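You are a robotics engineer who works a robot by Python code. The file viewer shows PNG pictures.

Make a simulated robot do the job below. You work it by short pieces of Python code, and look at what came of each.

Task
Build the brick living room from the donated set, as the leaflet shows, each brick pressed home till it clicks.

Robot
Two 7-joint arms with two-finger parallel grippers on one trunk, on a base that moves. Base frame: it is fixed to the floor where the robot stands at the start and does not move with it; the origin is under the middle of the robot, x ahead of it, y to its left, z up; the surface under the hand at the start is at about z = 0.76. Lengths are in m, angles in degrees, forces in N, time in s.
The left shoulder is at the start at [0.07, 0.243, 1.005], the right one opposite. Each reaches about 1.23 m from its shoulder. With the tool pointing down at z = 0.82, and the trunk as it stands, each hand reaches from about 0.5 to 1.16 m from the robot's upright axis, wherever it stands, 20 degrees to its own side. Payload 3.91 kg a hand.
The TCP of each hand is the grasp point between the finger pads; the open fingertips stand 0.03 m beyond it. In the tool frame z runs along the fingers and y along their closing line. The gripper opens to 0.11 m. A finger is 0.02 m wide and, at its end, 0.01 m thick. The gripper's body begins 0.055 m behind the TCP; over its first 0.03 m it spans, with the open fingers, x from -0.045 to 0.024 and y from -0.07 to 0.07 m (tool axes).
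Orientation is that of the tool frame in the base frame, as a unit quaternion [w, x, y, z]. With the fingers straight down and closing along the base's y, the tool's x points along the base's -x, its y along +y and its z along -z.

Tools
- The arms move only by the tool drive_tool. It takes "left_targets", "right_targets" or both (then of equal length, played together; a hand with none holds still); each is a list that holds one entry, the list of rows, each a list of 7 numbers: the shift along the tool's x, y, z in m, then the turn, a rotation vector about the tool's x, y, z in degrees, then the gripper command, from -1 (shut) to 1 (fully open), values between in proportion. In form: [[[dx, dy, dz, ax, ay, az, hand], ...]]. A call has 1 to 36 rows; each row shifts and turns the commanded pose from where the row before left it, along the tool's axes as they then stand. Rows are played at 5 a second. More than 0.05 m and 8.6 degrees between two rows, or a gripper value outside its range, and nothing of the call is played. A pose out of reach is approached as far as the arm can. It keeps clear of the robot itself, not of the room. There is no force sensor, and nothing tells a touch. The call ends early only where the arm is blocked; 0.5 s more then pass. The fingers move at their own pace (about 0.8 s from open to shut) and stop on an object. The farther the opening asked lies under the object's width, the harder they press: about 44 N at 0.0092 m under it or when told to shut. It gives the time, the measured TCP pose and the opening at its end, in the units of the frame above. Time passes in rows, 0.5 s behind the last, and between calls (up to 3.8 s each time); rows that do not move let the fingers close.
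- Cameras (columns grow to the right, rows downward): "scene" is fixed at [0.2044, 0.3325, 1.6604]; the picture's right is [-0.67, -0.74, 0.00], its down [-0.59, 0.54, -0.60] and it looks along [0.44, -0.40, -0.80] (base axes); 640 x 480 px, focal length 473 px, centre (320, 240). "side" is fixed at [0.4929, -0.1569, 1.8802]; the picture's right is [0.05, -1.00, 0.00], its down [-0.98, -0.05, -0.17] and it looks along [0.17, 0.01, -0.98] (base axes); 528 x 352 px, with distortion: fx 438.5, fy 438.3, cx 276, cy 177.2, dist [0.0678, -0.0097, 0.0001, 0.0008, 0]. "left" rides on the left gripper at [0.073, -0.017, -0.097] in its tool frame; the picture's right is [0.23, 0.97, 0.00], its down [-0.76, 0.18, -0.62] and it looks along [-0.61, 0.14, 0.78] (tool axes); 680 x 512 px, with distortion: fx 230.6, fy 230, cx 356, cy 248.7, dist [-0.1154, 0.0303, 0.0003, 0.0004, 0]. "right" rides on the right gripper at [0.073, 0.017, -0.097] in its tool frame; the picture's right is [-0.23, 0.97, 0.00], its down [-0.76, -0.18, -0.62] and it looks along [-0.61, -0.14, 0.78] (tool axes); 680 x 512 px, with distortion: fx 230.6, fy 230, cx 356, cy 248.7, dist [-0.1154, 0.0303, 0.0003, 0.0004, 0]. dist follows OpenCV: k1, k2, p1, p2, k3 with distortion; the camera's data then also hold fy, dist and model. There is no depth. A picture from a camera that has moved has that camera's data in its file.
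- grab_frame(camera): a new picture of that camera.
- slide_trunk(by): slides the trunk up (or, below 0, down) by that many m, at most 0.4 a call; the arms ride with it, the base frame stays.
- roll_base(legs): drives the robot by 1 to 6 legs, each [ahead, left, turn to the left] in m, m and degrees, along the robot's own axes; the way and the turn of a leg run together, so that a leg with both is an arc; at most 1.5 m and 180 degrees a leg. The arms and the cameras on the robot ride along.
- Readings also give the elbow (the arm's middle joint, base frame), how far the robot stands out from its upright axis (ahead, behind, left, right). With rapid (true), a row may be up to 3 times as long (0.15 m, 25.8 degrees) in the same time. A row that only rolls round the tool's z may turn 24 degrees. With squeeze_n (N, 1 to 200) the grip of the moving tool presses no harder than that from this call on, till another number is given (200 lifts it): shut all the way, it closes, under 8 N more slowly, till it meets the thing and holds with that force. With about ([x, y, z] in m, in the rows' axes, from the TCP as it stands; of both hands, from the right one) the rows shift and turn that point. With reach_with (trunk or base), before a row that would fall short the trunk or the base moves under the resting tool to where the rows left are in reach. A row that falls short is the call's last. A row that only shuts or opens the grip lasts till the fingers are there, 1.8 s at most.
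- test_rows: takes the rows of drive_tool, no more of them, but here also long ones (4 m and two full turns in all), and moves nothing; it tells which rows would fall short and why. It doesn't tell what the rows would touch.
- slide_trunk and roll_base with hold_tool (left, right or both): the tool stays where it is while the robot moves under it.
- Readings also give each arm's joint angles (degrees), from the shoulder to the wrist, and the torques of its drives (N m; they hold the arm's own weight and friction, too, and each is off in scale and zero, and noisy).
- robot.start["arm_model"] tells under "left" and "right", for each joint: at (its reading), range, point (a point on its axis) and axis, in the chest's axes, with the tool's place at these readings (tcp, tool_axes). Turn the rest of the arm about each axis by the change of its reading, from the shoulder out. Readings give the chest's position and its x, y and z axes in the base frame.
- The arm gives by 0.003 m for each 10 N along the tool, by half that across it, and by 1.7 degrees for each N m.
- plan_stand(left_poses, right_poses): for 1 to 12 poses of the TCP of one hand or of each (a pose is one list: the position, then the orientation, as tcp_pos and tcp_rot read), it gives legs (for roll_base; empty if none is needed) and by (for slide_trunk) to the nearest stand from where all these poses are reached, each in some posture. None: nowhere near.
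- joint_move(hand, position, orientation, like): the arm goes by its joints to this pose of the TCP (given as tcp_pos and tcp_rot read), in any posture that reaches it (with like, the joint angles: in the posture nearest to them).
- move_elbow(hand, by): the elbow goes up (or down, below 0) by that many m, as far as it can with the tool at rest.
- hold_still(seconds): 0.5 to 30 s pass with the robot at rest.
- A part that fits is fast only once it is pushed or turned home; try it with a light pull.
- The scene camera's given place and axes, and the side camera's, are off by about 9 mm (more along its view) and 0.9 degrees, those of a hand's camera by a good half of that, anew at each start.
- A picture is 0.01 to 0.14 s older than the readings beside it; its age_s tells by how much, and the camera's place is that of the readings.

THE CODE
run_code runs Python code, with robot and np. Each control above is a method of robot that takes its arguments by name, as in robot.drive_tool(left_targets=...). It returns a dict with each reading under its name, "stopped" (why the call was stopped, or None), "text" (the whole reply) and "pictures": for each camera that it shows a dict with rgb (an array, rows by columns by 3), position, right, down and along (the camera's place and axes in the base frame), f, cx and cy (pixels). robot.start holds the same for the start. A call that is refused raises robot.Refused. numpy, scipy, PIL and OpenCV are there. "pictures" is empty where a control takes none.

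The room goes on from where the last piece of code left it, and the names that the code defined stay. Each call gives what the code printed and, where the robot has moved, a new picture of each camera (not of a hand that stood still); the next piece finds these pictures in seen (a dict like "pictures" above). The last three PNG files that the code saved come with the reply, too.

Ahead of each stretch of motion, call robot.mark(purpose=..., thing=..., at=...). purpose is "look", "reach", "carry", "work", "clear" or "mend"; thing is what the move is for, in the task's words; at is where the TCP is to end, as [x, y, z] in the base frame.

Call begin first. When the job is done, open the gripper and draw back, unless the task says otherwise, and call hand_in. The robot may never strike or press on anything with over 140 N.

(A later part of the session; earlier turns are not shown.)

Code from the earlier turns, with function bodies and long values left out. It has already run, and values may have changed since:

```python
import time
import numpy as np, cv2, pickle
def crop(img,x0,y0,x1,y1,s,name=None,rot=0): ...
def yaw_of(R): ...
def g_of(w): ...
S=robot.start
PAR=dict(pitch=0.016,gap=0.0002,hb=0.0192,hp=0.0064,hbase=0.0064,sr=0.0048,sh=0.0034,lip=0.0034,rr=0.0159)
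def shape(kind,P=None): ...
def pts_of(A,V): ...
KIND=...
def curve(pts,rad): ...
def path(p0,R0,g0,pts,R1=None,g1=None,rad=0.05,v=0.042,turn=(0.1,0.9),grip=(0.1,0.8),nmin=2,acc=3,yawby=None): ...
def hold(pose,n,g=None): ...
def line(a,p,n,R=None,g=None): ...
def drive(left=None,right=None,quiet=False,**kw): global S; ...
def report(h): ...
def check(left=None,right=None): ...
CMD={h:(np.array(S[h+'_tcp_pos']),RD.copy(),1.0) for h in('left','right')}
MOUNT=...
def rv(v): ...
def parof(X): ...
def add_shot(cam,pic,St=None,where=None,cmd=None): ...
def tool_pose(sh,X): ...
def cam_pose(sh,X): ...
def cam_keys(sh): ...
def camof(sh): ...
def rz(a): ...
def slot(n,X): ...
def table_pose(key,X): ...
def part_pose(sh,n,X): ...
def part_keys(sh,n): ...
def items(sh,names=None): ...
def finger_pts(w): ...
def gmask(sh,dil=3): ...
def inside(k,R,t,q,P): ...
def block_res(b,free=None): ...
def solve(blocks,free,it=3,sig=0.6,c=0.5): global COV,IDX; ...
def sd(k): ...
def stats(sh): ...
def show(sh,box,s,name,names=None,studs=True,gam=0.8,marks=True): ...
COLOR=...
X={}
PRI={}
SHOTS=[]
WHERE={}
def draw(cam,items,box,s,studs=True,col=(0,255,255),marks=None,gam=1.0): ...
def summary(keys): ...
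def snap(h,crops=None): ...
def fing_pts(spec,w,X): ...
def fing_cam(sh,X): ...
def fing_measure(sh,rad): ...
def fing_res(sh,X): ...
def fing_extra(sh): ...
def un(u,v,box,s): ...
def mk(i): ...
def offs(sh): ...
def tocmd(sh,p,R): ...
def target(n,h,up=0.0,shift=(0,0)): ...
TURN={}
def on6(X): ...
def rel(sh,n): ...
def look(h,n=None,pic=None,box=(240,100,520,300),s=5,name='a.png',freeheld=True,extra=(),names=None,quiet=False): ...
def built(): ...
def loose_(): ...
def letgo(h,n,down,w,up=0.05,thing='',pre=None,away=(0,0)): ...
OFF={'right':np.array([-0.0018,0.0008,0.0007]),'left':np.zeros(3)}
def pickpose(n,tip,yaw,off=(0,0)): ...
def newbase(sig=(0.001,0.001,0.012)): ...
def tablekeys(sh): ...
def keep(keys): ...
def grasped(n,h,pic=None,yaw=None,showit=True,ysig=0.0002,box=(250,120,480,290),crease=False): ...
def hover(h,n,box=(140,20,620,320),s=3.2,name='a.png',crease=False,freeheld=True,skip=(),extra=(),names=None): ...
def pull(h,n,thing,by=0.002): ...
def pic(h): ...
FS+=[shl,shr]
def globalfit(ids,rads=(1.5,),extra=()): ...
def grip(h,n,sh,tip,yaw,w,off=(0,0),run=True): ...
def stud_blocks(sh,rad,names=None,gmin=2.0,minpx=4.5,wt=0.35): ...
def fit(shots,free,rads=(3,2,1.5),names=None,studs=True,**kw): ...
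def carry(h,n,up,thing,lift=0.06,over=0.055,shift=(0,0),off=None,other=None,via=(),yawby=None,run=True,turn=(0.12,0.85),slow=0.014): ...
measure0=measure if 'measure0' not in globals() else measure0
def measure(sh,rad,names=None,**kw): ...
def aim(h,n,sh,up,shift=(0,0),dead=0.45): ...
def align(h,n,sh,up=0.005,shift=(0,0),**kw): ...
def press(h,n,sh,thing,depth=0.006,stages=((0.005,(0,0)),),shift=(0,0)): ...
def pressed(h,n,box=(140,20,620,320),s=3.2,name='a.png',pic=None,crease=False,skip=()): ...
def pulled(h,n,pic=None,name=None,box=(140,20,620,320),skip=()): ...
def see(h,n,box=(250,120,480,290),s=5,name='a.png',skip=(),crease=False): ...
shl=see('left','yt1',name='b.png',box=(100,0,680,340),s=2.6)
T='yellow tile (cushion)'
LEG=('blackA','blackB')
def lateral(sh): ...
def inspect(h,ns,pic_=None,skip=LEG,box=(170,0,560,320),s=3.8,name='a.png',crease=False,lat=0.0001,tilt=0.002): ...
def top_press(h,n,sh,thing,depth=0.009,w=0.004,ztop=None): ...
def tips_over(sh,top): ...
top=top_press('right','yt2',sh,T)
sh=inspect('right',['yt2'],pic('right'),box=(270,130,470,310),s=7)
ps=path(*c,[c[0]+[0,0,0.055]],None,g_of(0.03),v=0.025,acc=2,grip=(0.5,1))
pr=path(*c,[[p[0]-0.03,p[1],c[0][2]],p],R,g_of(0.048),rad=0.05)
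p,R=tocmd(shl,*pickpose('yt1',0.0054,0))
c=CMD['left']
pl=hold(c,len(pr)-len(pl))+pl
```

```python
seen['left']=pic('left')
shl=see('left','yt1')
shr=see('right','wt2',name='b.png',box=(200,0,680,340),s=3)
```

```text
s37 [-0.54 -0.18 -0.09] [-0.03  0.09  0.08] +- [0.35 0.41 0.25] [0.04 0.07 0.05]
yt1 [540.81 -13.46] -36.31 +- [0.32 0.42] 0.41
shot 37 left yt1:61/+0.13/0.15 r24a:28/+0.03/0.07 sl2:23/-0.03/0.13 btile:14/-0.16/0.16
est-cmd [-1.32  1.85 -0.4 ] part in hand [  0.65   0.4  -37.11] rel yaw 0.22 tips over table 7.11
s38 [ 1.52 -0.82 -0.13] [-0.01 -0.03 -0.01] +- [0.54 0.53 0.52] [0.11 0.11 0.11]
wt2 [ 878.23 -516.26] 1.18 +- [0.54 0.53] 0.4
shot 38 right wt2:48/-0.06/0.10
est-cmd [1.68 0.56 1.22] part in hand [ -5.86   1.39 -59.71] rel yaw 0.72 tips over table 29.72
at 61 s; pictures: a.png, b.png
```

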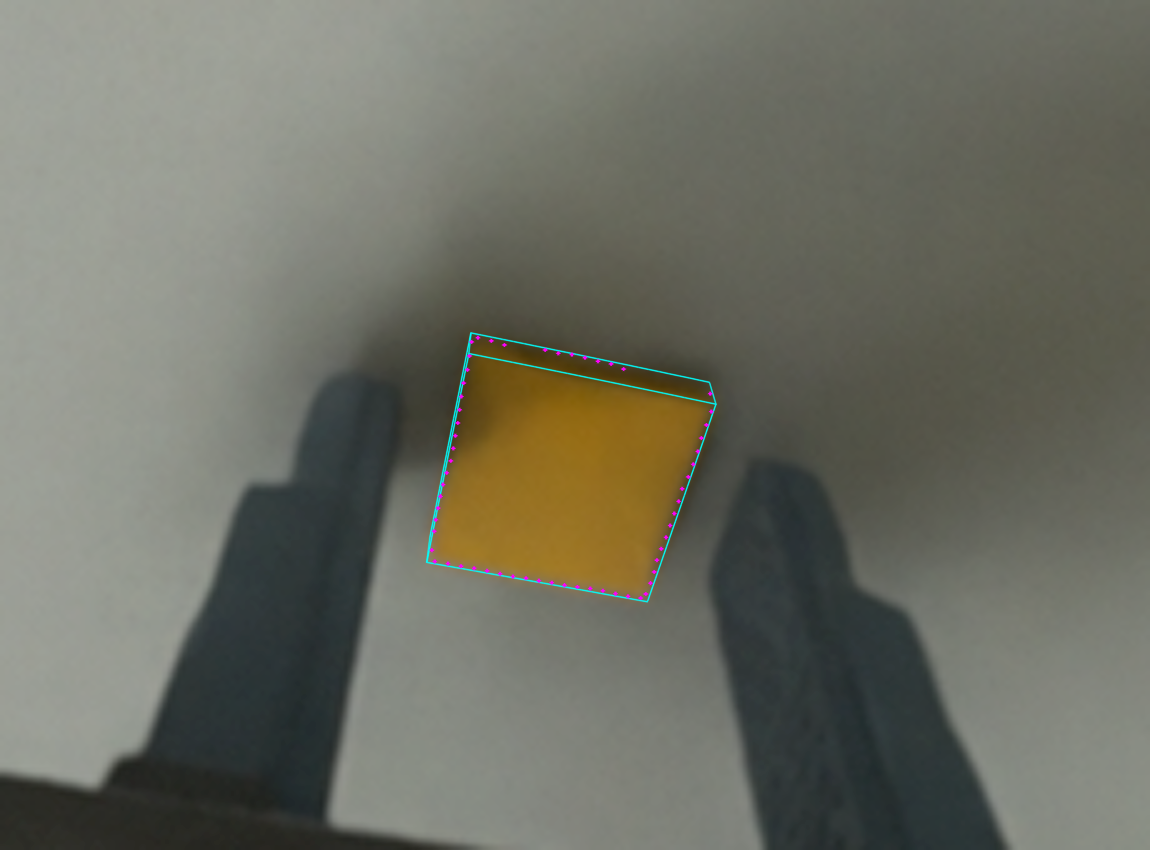

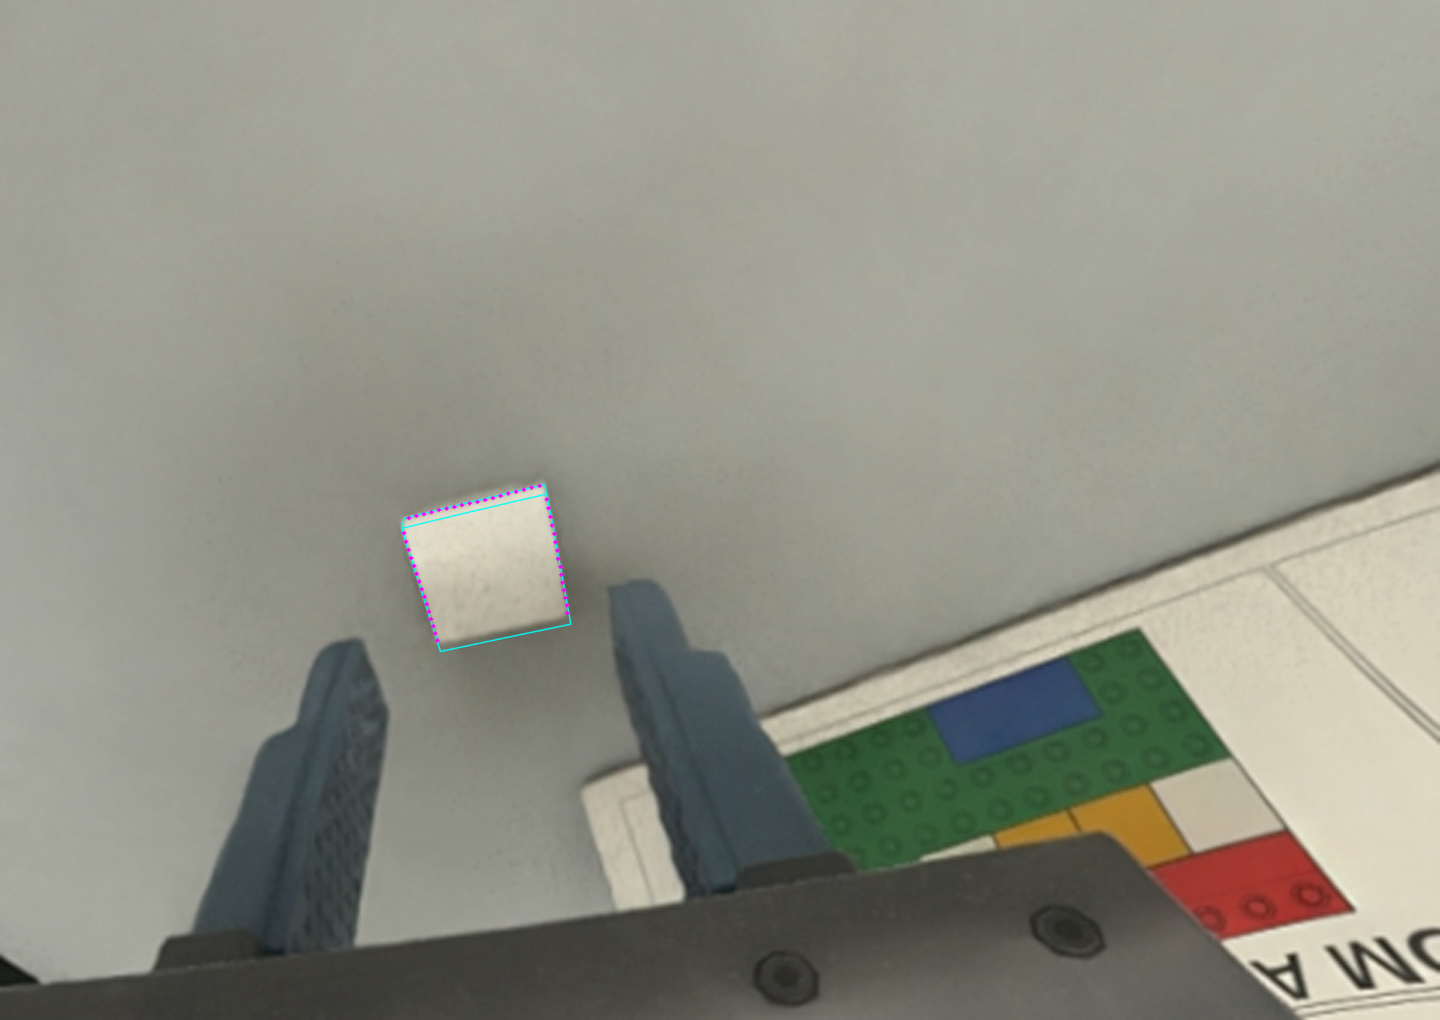

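```python
c=CMD['left']; drive(left=line(c,c[0]+[0,0,-0.0016],1)); seen['left']=pic('left')
shl=see('left','yt1',name=None,crease=True)
```

```text
36 left t=61.1 cmd [ 0.5414 -0.0155  0.7947] yaw -36.42 | read-cmd mm [-1.6  1.9 -0.5] rot [ 0.25  0.04 -0.2 ] w 0.0445 q [88.2, 30.8, -90.1, 127.6, 87.6, -90.4, 60.2]
s39 [-0.19  0.31  0.43] [0.08 0.05 0.05] +- [0.33 0.4  0.23] [0.04 0.06 0.05]
yt1 [540.76 -13.42] -36.32 +- [0.31 0.41] 0.3
shot 39 left yt1:94/+0.03/0.18 r24a:38/+0.11/0.13 sl2:47/-0.13/0.19 btile:21/-0.10/0.11
est-cmd [-0.9   1.84 -0.58] part in hand [  0.26   0.18 -35.33] rel yaw 0.20 tips over table 5.33
at 61 s; pictures: scene, side
```

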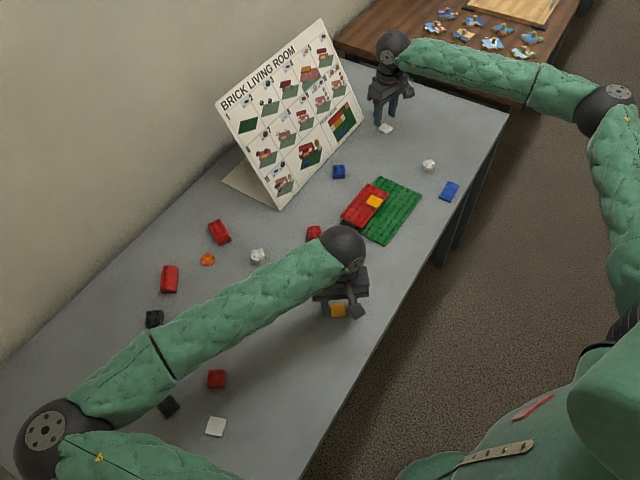

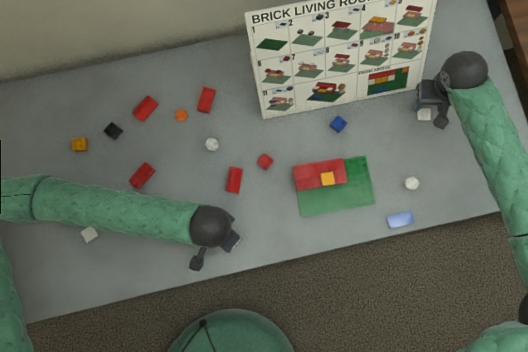

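```python
c=CMD['left']; drive(left=hold(c,1,g_of(0.0245)))
sh=grasped('yt1','left',pic=pic('left'),crease=True)
```

```text
37 left t=61.7 cmd [ 0.5414 -0.0155  0.7947] yaw -36.42 | read-cmd mm [-0.2  2.   0.8] rot [ 0.4   0.11 -0.16] w 0.0304 q [88.2, 30.8, -90.0, 127.6, 87.8, -90.5, 60.2]
before closing: part in hand [-3.000e-02  6.000e-02 -3.597e+01] rel yaw 0.21
s40 [-0.67  0.31 -0.21] [0.   0.08 0.03] +- [0.39 0.51 0.26] [0.04 0.07 0.06]
h_yt1_40 [  0.28   0.05 -36.13] [-0.18 -0.33 -0.03] +- [0.19 0.14 0.3 ] [0.21 0.23 0.21]
shot 40 left yt1:50/+0.07/0.14 r24a:40/+0.11/0.14 sl2:45/-0.10/0.17 btile:21/-0.23/0.23
est-cmd [-0.57  1.7   0.21] tips over table 6.12
at 62 s; pictures: scene, left, side, g.png
```

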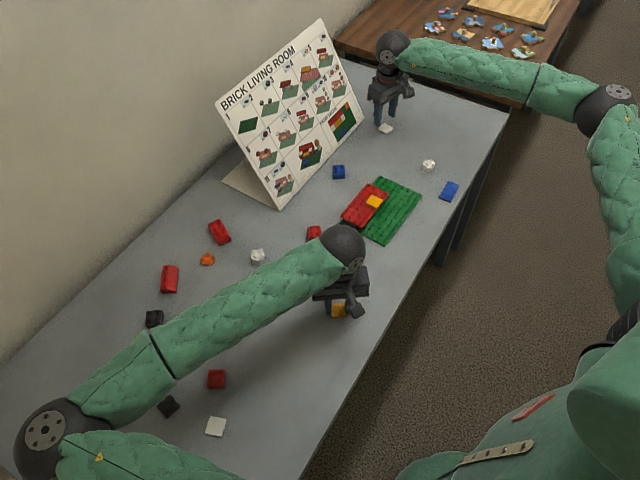

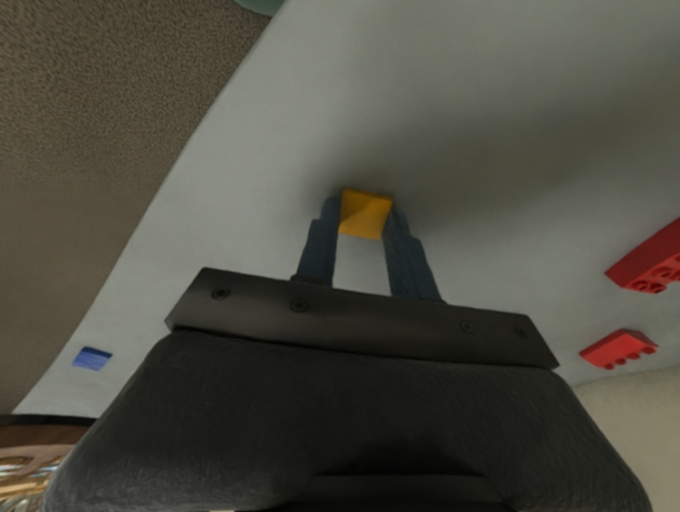

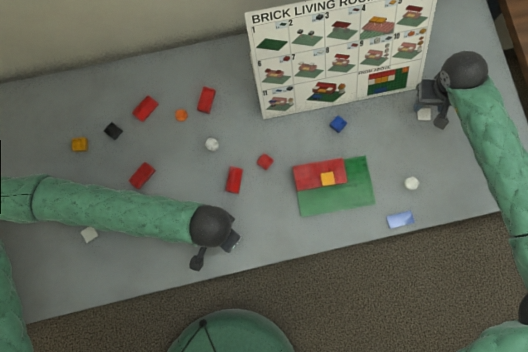

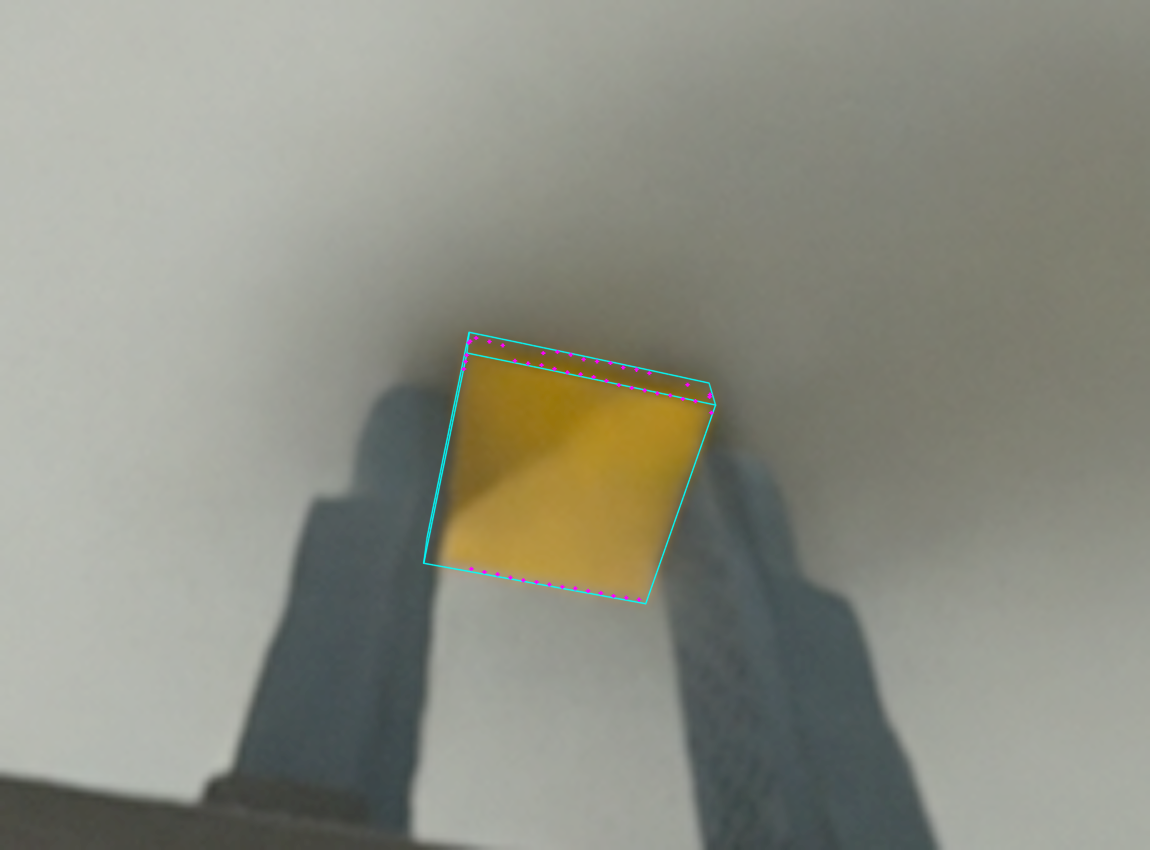

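```python
TURN['yt1']=-90
OFF['left']=np.array([-0.0007,0.002,0.0])
carry('left','yt1',0.009,T,lift=0.05,over=0.035,shift=(0,0.0012));
```

```text
rows 14 to [ 0.6756 -0.2395  0.8359] yaw -76.8
38 left t=65.0 cmd [ 0.6756 -0.2395  0.8359] yaw -76.76 | read-cmd mm [-1.4  3.2 -0.7] rot [-0.04  0.14  0.16] w 0.0304 q [90.9, 6.2, -87.7, 94.4, 90.5, -92.3, 11.6]
at 65 s; pictures: scene, left, side
```

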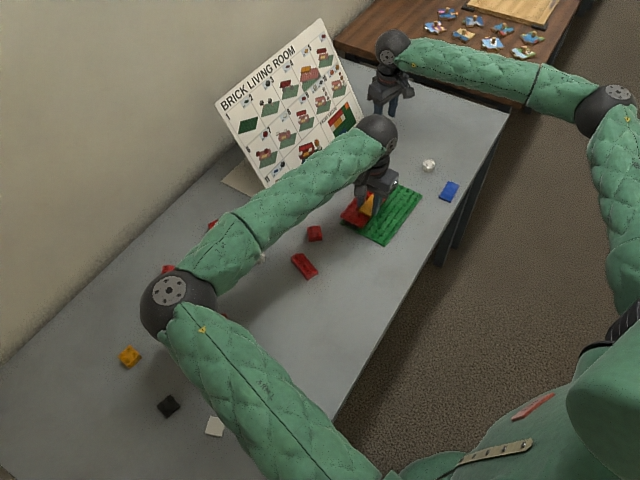

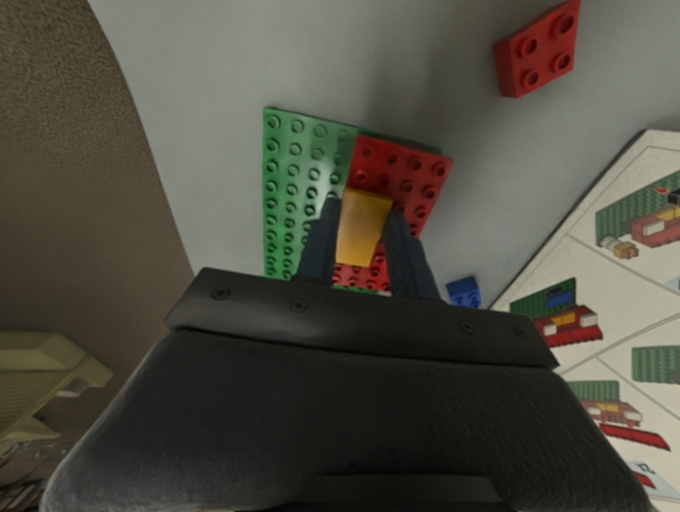

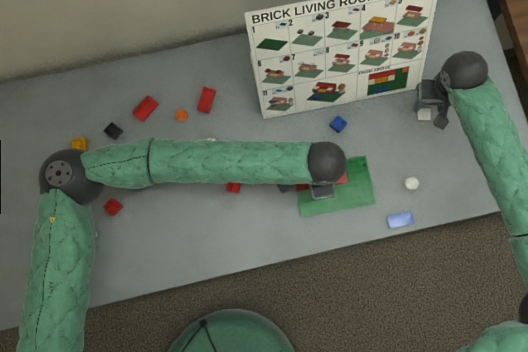

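```python
sh=hover('left','yt1',box=(190,0,560,320),s=3.8,skip=LEG,crease=True)
```

```text
s41 [-0.85 -0.03  0.01] [ 0.26 -0.06 -0.1 ] +- [0.28 0.27 0.11] [0.07 0.07 0.08]
base5 [ 671.54 -288.85] 13.21 +- [0.26 0.25] 0.08
h_yt1_40 [  0.14   0.16 -36.1 ] [-0.18 -0.2  -0.09] +- [0.18 0.16 0.36] [0.28 0.43 0.21]
shot 41 left base:140/-0.01/0.30 redplate:121/+0.04/0.30 yt1:43/+0.03/0.19 yt2:23/-0.26/0.26 r22a:80/+0.05/0.16 blue:18/-0.00/0.16 base:189/+0.03/0.38 redplate:114/+0.30/0.37 r22a:62/+0.01/0.34
est-cmd [-1.41  2.22 -1.33] [0.13 0.07 0.09]
yt1 from its seat (back,left,up) mm [-1.38  1.75  7.7 ] turn [0.27 0.03 0.02]
at 65 s; pictures: a.png
```

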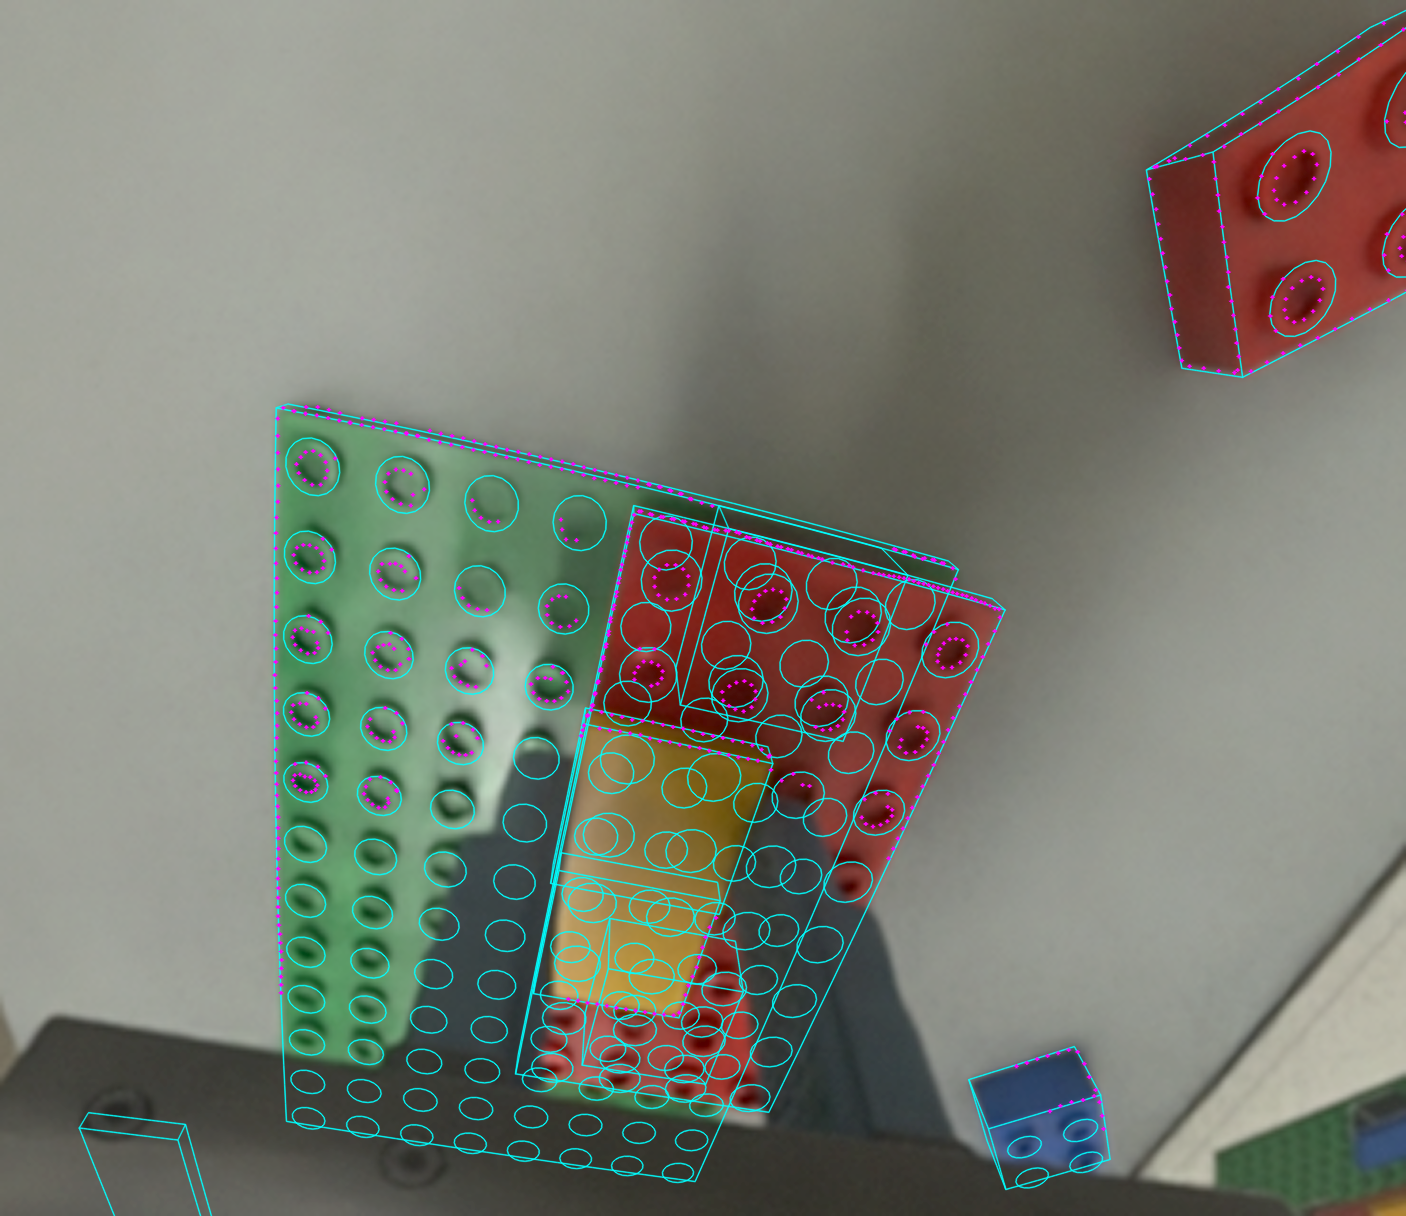

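```python
def measure(sh,rad,names=None,**kw):
    bl=measure0(sh,rad,names,**kw)
    if sh['cam'] not in MOUNT: return bl
    cm=camof(sh)
    for b in bl:
        k=KIND[b['n']]; V,F,st,h=shape(k); R,t=part_pose(sh,b['n'],X); L=pts_of(b['A'],V)
        bot=L[:,2]<1e-5; hh=PAR['lip'] if k[0]=='slope' else h; uv=cm.proj(L@R.T+t)
        d=-((cm.proj((L+[0,0,hh])@R.T+t)-uv)*b['nr']).sum(1)
        d2=abs(((cm.proj((L*[1,1,0])@R.T+t)-uv)*b['nr']).sum(1)); cr=(b['A'][:,3]==0)&~bot&(d2>0.4)
        b['w']=b['w']*np.where((bot&(d>0.4)&(d<2.8)&(COLOR[b['n']]!='k'))|(cr&(d2<3.5)),0.05,1)
    return bl
for i in(27,37,39): fing_measure(SHOTS[i],2); FS.append(SHOTS[i])
GI=[0,1,2,3,4,5,7,8,12,14,17,18,20,21,27,29,30,37,39,41]
t0=time.time(); globalfit(GI,rads=(1.5,)); print(time.time()-t0)
for i in GI[2:]:
    s_=SHOTS[i]; print(i,s_['cam'],np.round(X['s%d'%i][:3]*1e3,1),np.round(np.degrees(X['s%d'%i][3:]),2))
stats(sh); sh['rel']=rel(sh,'yt1'); summary([WHERE['yt1'][2]])
```

```text
left [-3.44  1.11 -5.14] [ 0.11 -0.3   0.27] +- [0.14 0.21 0.25] [0.06 0.05 0.04]
right [-3.87 -1.1   6.22] [ 0.1  -0.26 -0.06] +- [0.12 0.17 0.22] [0.04 0.05 0.04]
zt [758.58] +- [0.29]
b_left [-0.39] +- [0.03]
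b_right [-0.35] +- [0.02]
fing [ 0.28046463  9.79486708 -5.02413063  0.09292748]
11.997682809829712
2 left [-0.2  0.2  0.4] [ 0.01 -0.02 -0.08]
3 right [-0.1  0.3 -0.6] [ 0.04  0.01 -0.03]
4 right [-0.5  0.3 -0.2] [0.02 0.03 0.14]
5 right [0.2 0.4 0.7] [-0.03  0.02 -0.09]
7 right [-0.  -0.  -0.4] [-0.02  0.01 -0.03]
8 right [ 0.5 -0.7 -0.2] [ 0.02  0.08 -0.01]
12 right [-0.2  0.5 -0.6] [0.01 0.02 0.03]
14 right [-0.4 -0.5 -0.2] [-0.07 -0.02  0.02]
17 left [0.1 0.  0.2] [-0.07 -0.02 -0.06]
18 right [-0.3 -0.2 -0.7] [ 0.02 -0.04  0.04]
20 left [-0.4  0.5  0.7] [-0.02  0.09 -0.  ]
21 left [-0.5  1.   0.9] [ 0.    0.09 -0.03]
27 left [-0.3  0.1  0. ] [-0.01  0.    0.01]
29 right [ 0.2  0.8 -0.1] [-0.03  0.03 -0.02]
30 right [0.6 0.7 0. ] [-0.04  0.02  0.02]
37 left [-0.5 -0.3 -0.1] [-0.06  0.05  0.05]
39 left [-0.1  0.3  0.3] [ 0.04 -0.04  0.03]
41 left [-0.4  0.1  0. ] [ 0.09 -0.08 -0.07]
shot 41 left base:93/-0.10/0.23 redplate:66/+0.11/0.16 yt1:23/-0.05/0.09 yt2:23/-0.21/0.21 r22a:51/+0.14/0.18 blue:13/-0.06/0.08 base:190/+0.04/0.38 redplate:114/+0.23/0.28 r22a:62/+0.01/0.33
yt1 from its seat (back,left,up) mm [-1.28  2.12  7.85] turn [-0.03  0.06  0.13]
h_yt1_40 [  0.12   0.09 -36.15] [-0.18 -0.34 -0.06] +- [0.21 0.18 0.36] [0.28 0.45 0.22]
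at 65 s; pictures: none, as the robot has not moved
```

```python
sh=align('left','yt1',sh,up=0.0052,shift=(0,0.0007),skip=LEG,name=None,crease=True)
```

```text
39 left t=65.8 cmd [ 0.6772 -0.2406  0.8333] yaw -76.76 | read-cmd mm [-2.1  1.1 -0.3] rot [-0.04  0.14  0.16] w 0.0304 q [90.7, 6.0, -87.8, 94.1, 90.3, -92.2, 11.4]
s42 [ 0.44  0.49 -0.64] [ 0.09 -0.08 -0.02] +- [0.28 0.27 0.12] [0.08 0.07 0.08]
base5 [ 671.87 -289.31] 13.19 +- [0.26 0.26] 0.09
h_yt1_40 [  0.23   0.07 -36.07] [-0.18 -0.24 -0.04] +- [0.18 0.16 0.35] [0.28 0.42 0.21]
shot 42 left base:141/-0.08/0.26 redplate:125/-0.01/0.39 yt1:44/-0.11/0.22 yt2:23/-0.19/0.20 r22a:70/+0.04/0.12 blue:17/-0.03/0.14 base:194/+0.13/0.32 redplate:112/+0.26/0.29 r22a:62/+0.12/0.37
est-cmd [-0.84  2.01 -1.4 ] [0.03 0.03 0.18]
yt1 from its seat (back,left,up) mm [0.1  0.38 5.2 ] turn [0.13 0.02 0.19]
at 66 s; pictures: scene, side
```

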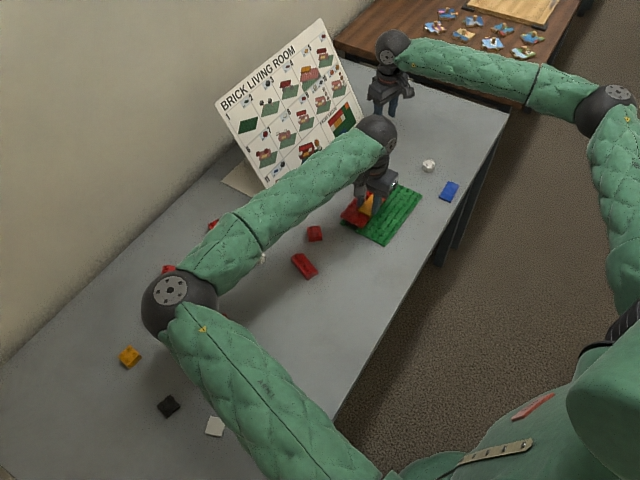

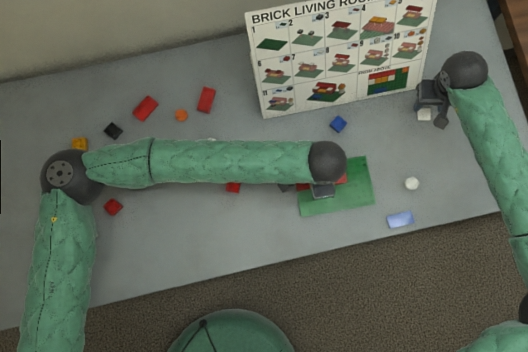

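```python
press('left','yt1',sh,T,depth=0.008,stages=((0.0045,(0,0)),))
sh=pressed('left','yt1',box=(280,130,460,300),s=7,pic=pic('left'),skip=LEG)
crop(sh['p']['rgb'],300,160,430,300,8,'b.png');
```

```text
40 left t=67.3 cmd [ 0.6772 -0.241   0.82  ] yaw -76.76 | read-cmd mm [-1.1  0.7  6.4] rot [-0.09 -0.11  0.16] w 0.0304 q [90.3, 5.8, -88.0, 93.8, 89.7, -92.0, 11.3]
[44.0, 0.84, 8.55, -4.28, 0.17, 0.76, 0.12]
h_yt1_40 [  0.17   0.1  -36.11] [-0.19 -0.33 -0.04] +- [0.19 0.18 0.36] [0.28 0.45 0.22]
shot 43 left base:97/+0.06/0.21 redplate:76/+0.15/0.22 yt1:22/-0.09/0.14 yt2:24/-0.14/0.17 base:194/+0.04/0.35 redplate:120/+0.22/0.29
est-cmd [-0.8   1.84  6.24] [-0.03 -0.09  0.11]
yt1 from its seat (back,left,up) mm [ 0.09 -0.17 -0.4 ] turn [-0.04 -0.07  0.12]
at 67 s; pictures: scene, left, side, a.png, b.png
```

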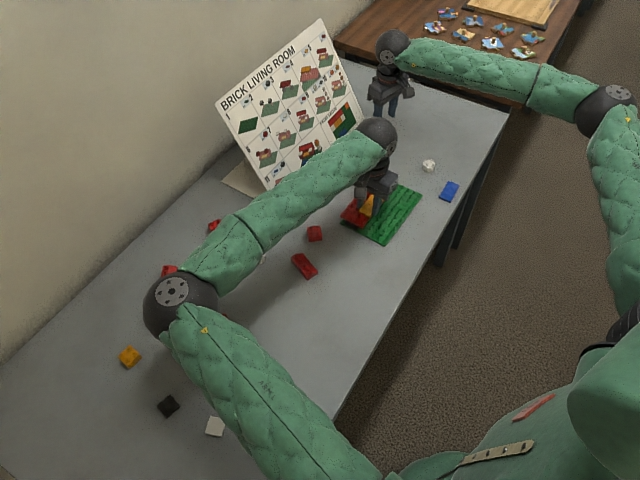

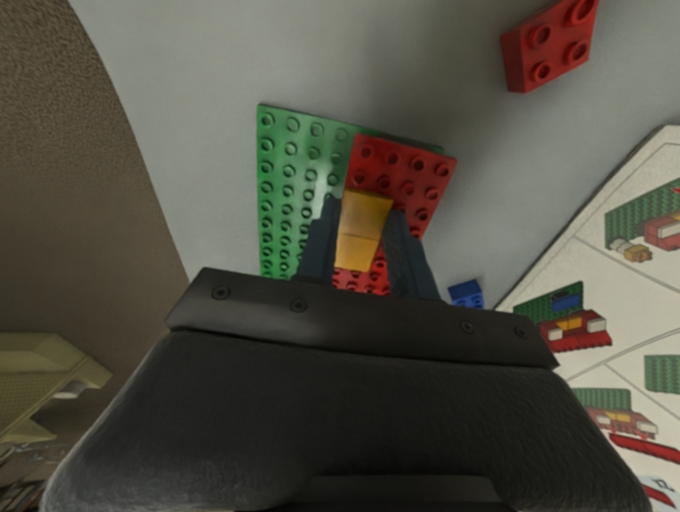

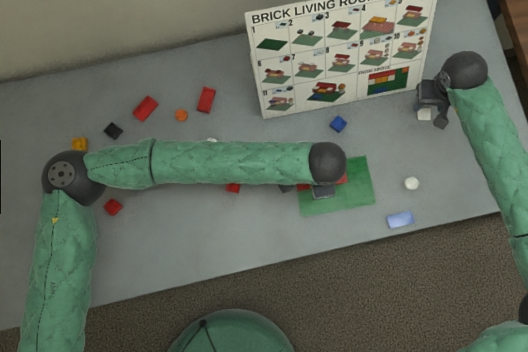

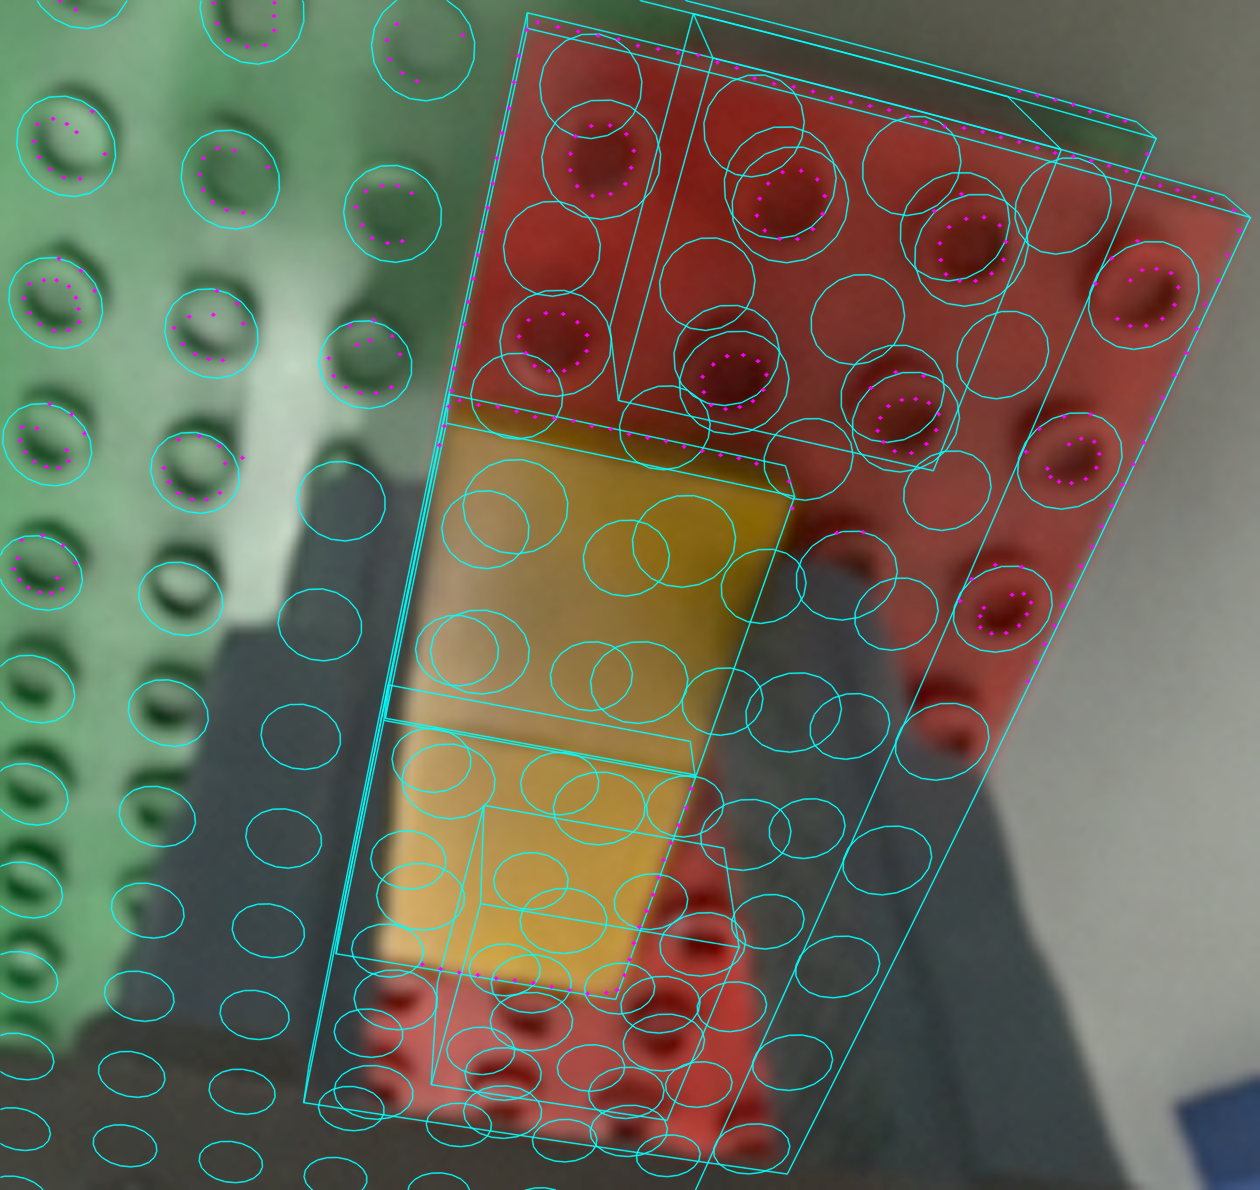

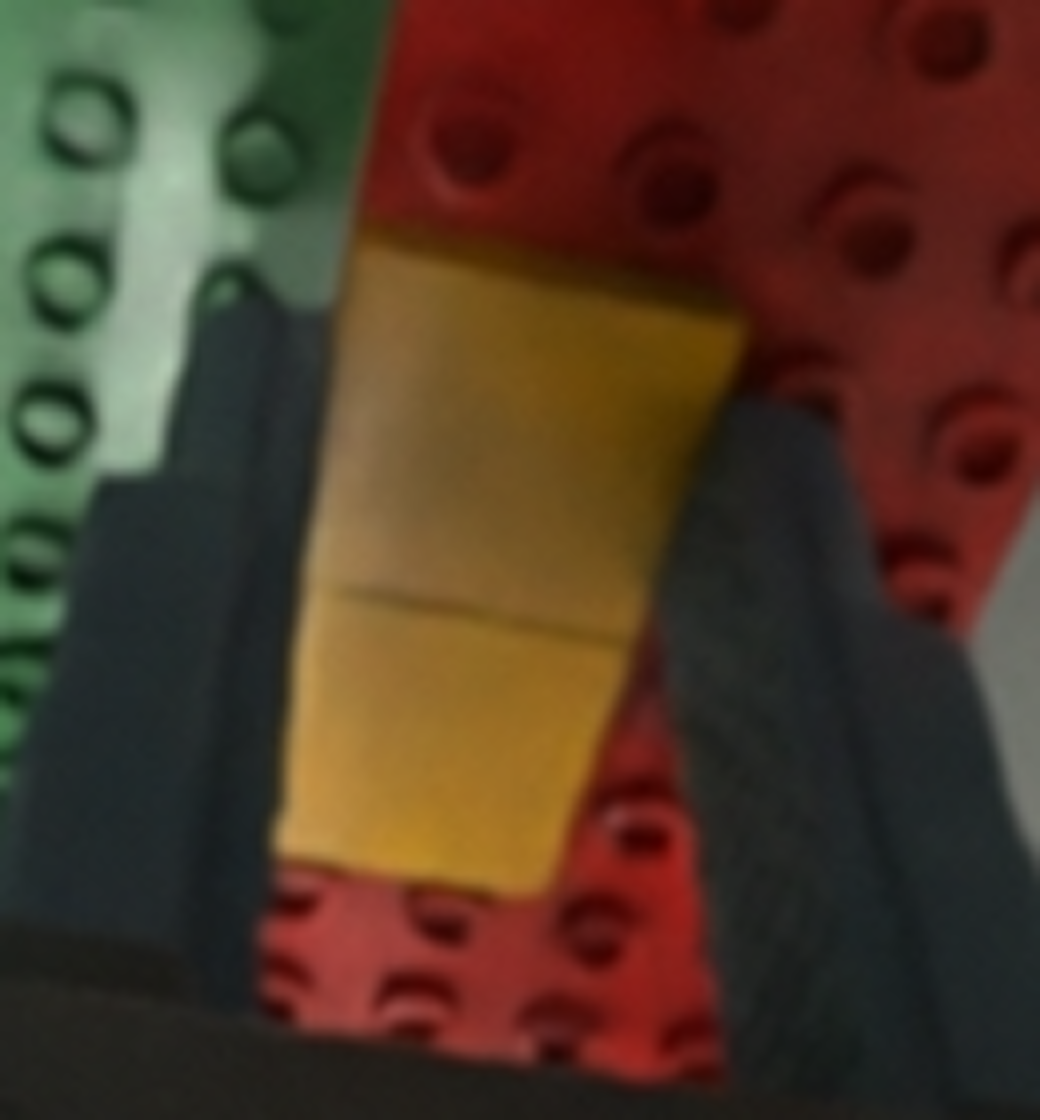

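```python
def pullcheck(h,n,thing,by=0.003,skip=LEG):
    pull(h,n,thing,by); sh=pulled(h,n,pic=pic(h),skip=skip)
    ok=sh['lift']>0.0012 and abs(sh['rel'][0][2])<0.001
    print('HOLDS' if ok else 'UNCLEAR'); return ok,sh
def fetch(h,n,tip,yaw,w,thing,off=(0,0),close=True,wopen=None,other=None,top=None,via=(),run=True,yawby=None):
    p,R=pickpose(n,tip,yaw,off); p=p-OFF[h]; c=CMD[h]; top=top or max(c[0][2]+0.003,p[2]+0.055)
    ps=path(*c,list(via)+[[p[0],p[1],top],p+[0,0,0.012]],R,g_of(wopen or w+0.02),rad=0.04,turn=(0.05,0.8),yawby=yawby)
    ps+=[(p+[0,0,0.012*f],R,ps[-1][2]) for f in(0.45,0.1,0)]
    if close: ps+=hold(ps[-1],1,g_of(w-0.011))
    a={h:ps}; a.update(other or {}); ok=check(**a); print('rows',len(ps),'to',np.round(p,4),'yaw %.1f'%yaw_of(R))
    if ok and run: robot.mark(purpose='reach',thing=thing,at=[float(v) for v in p]); drive(**a)
    return ps
ok,sh=pullcheck('left','yt1',T)
if ok:
    letgo('left','yt1',sh['lift'],0.042,thing=T,up=0.035); newbase()
    OFF['left']=np.array([-0.0008,0.002,-0.0005])
    T='long red brick (sofa back)'
    fetch('left','r24a',0.0095,-90,0.032,T)
    sh=grasped('r24a','left',pic=pic('left'),box=(230,90,500,300))
```

```text
41 left t=68.2 cmd [ 0.6772 -0.241   0.831 ] yaw -76.76 | read-cmd mm [-0.4  1.8 -1.9] rot [-0.2   0.12  0.16] w 0.0304 q [90.5, 6.0, -88.2, 94.1, 90.1, -91.7, 11.5]
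shot 44 left base:93/+0.14/0.26 redplate:75/+0.16/0.26 yt1:24/-0.06/0.18 yt2:24/-0.11/0.12 base:206/+0.03/0.29 redplate:124/+0.24/0.30
yt1 from its seat (back,left,up) mm [ 0.05 -0.13  0.2 ] turn [-1.13  0.04  0.05]
hand rose over the table by 3.87 +- 0.32 mm, over the model by 0.69 mm
HOLDS
42 left t=69.8 cmd [ 0.6772 -0.241   0.8622] yaw -76.76 | read-cmd mm [ 0.1  2.7 -0.6] rot [-0.04  0.14  0.09] w 0.0425 q [91.9, 6.0, -86.4, 93.9, 91.7, -93.6, 11.4]
rows 19 to [0.6734 0.1994 0.7986] yaw -36.5
43 left t=74.2 cmd [0.6734 0.1994 0.7986] yaw -36.47 | read-cmd mm [-1.1  2.3 -0.8] rot [ 0.04  0.11 -0.14] w 0.0302 q [87.4, 52.1, -88.2, 118.9, 88.0, -90.4, 30.2]
before closing: part in hand [  0.47   0.48 -40.17] rel yaw 0.08
s45 [-0.47 -0.02  0.78] [ 0.01 -0.01 -0.  ] +- [0.22 0.24 0.16] [0.04 0.08 0.05]
h_r24a_45 [ 1.600e+00  1.000e-02 -4.021e+01] [-0.11 -0.01  0.09] +- [0.14 0.1  0.21] [0.2  0.2  0.15]
shot 45 left base:19/-0.05/0.08 blackA:6/+0.18/0.18 blackC:32/+0.10/0.15 redplate:19/-0.09/0.13 wt2:3/-0.21/0.21 r24a:57/+0.03/0.12 r22a:7/+0.10/0.11 r22b:42/+0.15/0.20 sl1:13/-0.10/0.16 bplate:6/-0.13/0.18 ybrick:36/+0.12/0.13 r24a:84/+0.10/0.24 r22b:8/+0.20/1.20
est-cmd [-1.5  1.8  0.2] tips over table 10.20
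at 74 s; pictures: scene, left, side, g.png
```

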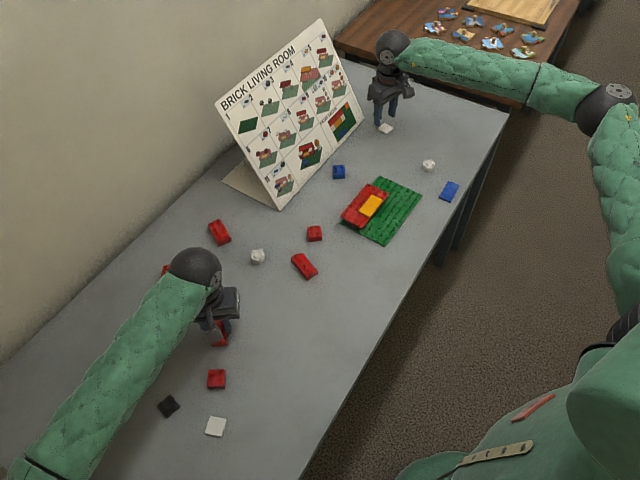

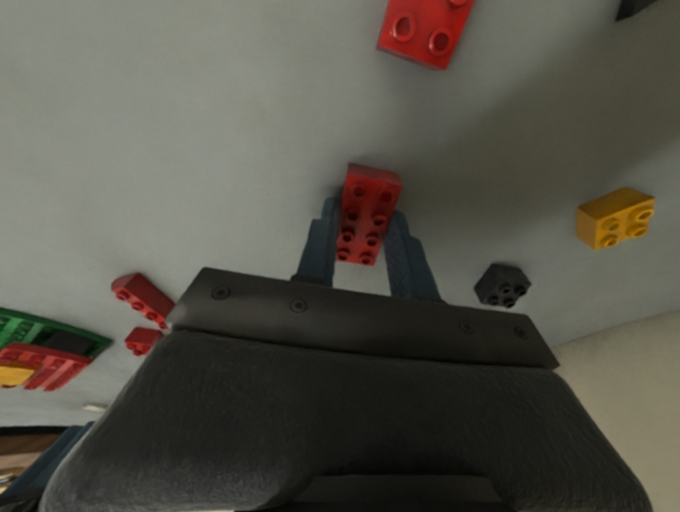

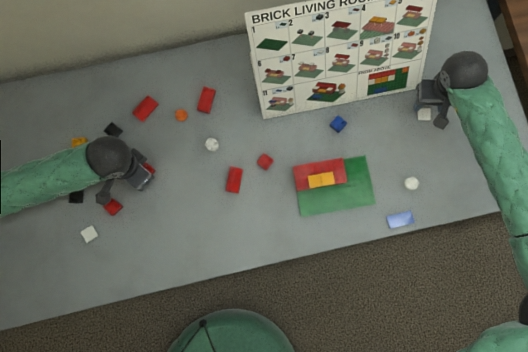

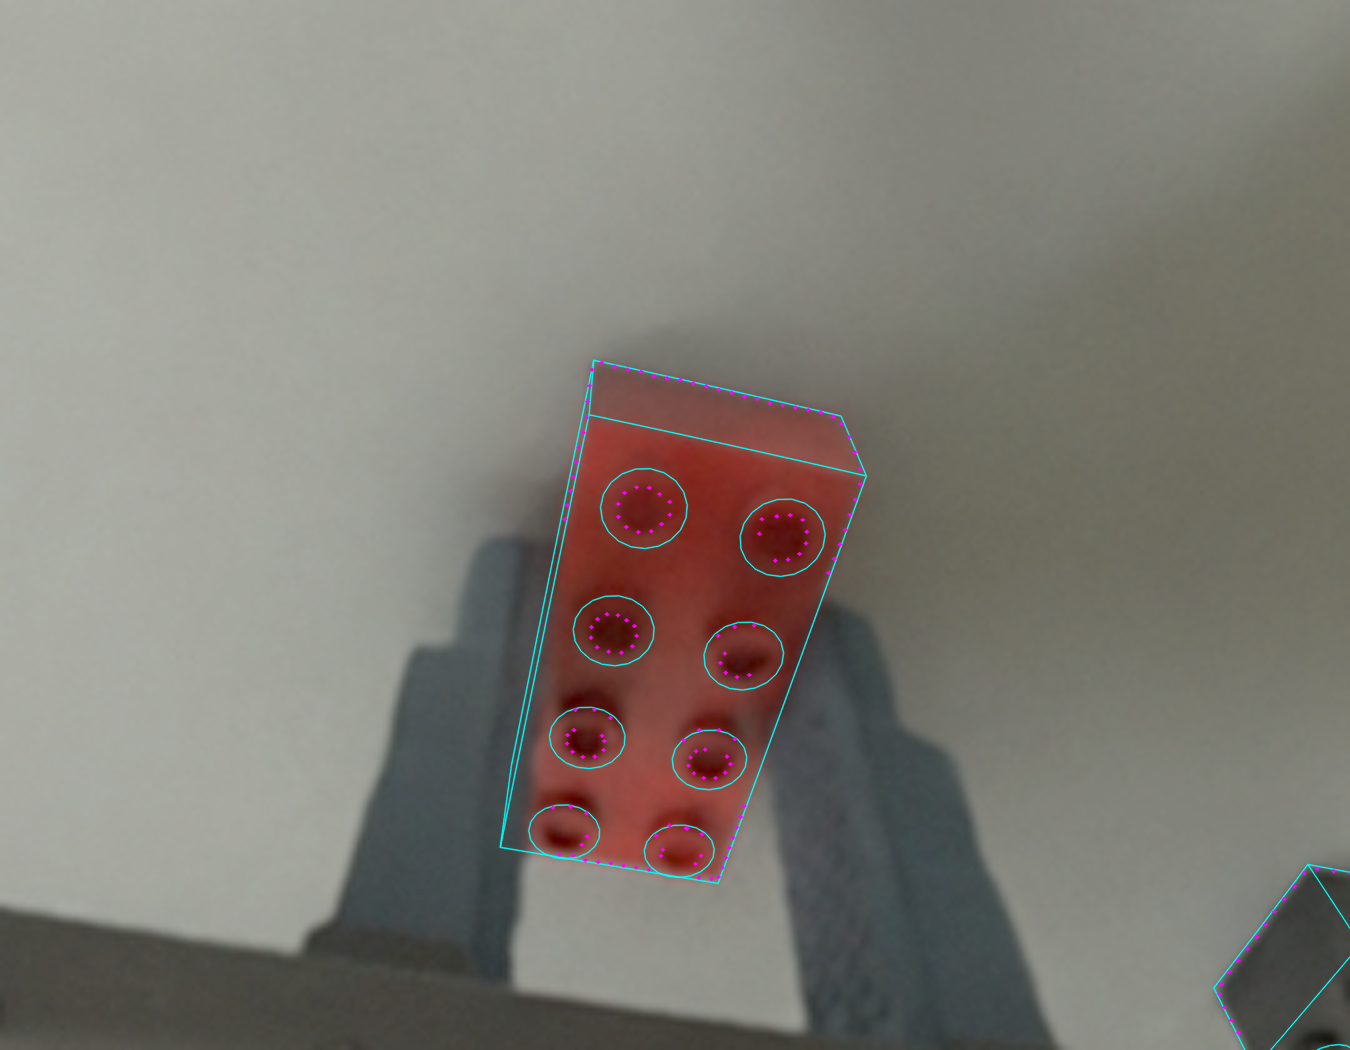

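```python
carry('left','r24a',0.009,T,lift=0.06,over=0.035,shift=(0.0012,0));
seen['left']=pic('left')
sh=hover('left','r24a',box=(150,0,560,320),s=3.8,skip=LEG)
```

```text
rows 20 to [ 0.7204 -0.2775  0.8403] yaw -76.8
44 left t=79.2 cmd [ 0.7204 -0.2775  0.8403] yaw -76.77 | read-cmd mm [-0.8  1.1 -1.6] rot [0.13 0.12 0.01] w 0.0302 q [91.3, 1.4, -87.6, 84.5, 90.5, -92.4, 6.4]
s46 [0.34 0.2  0.27] [-0.03  0.13 -0.02] +- [0.35 0.35 0.12] [0.06 0.06 0.1 ]
base6 [ 672.27 -288.77] 13.23 +- [0.33 0.38] 0.1
h_r24a_45 [ 1.730e+00 -4.000e-02 -4.032e+01] [-0.15 -0.07  0.17] +- [0.2  0.12 0.26] [0.25 0.3  0.16]
shot 46 left base:114/+0.10/0.16 redplate:104/-0.07/0.16 yt1:57/-0.16/0.24 yt2:39/-0.25/0.26 r24a:30/+0.05/0.08 blue:26/-0.08/0.12 base:332/+0.03/0.25 redplate:137/+0.18/0.37 r24a:86/+0.03/0.31
est-cmd [-0.55  1.5  -1.37] [0.06 0.24 0.06]
r24a from its seat (back,left,up) mm [ 1.1  -0.06  8.02] turn [0.06 0.25 0.22]
at 79 s; pictures: scene, left, side, a.png
```

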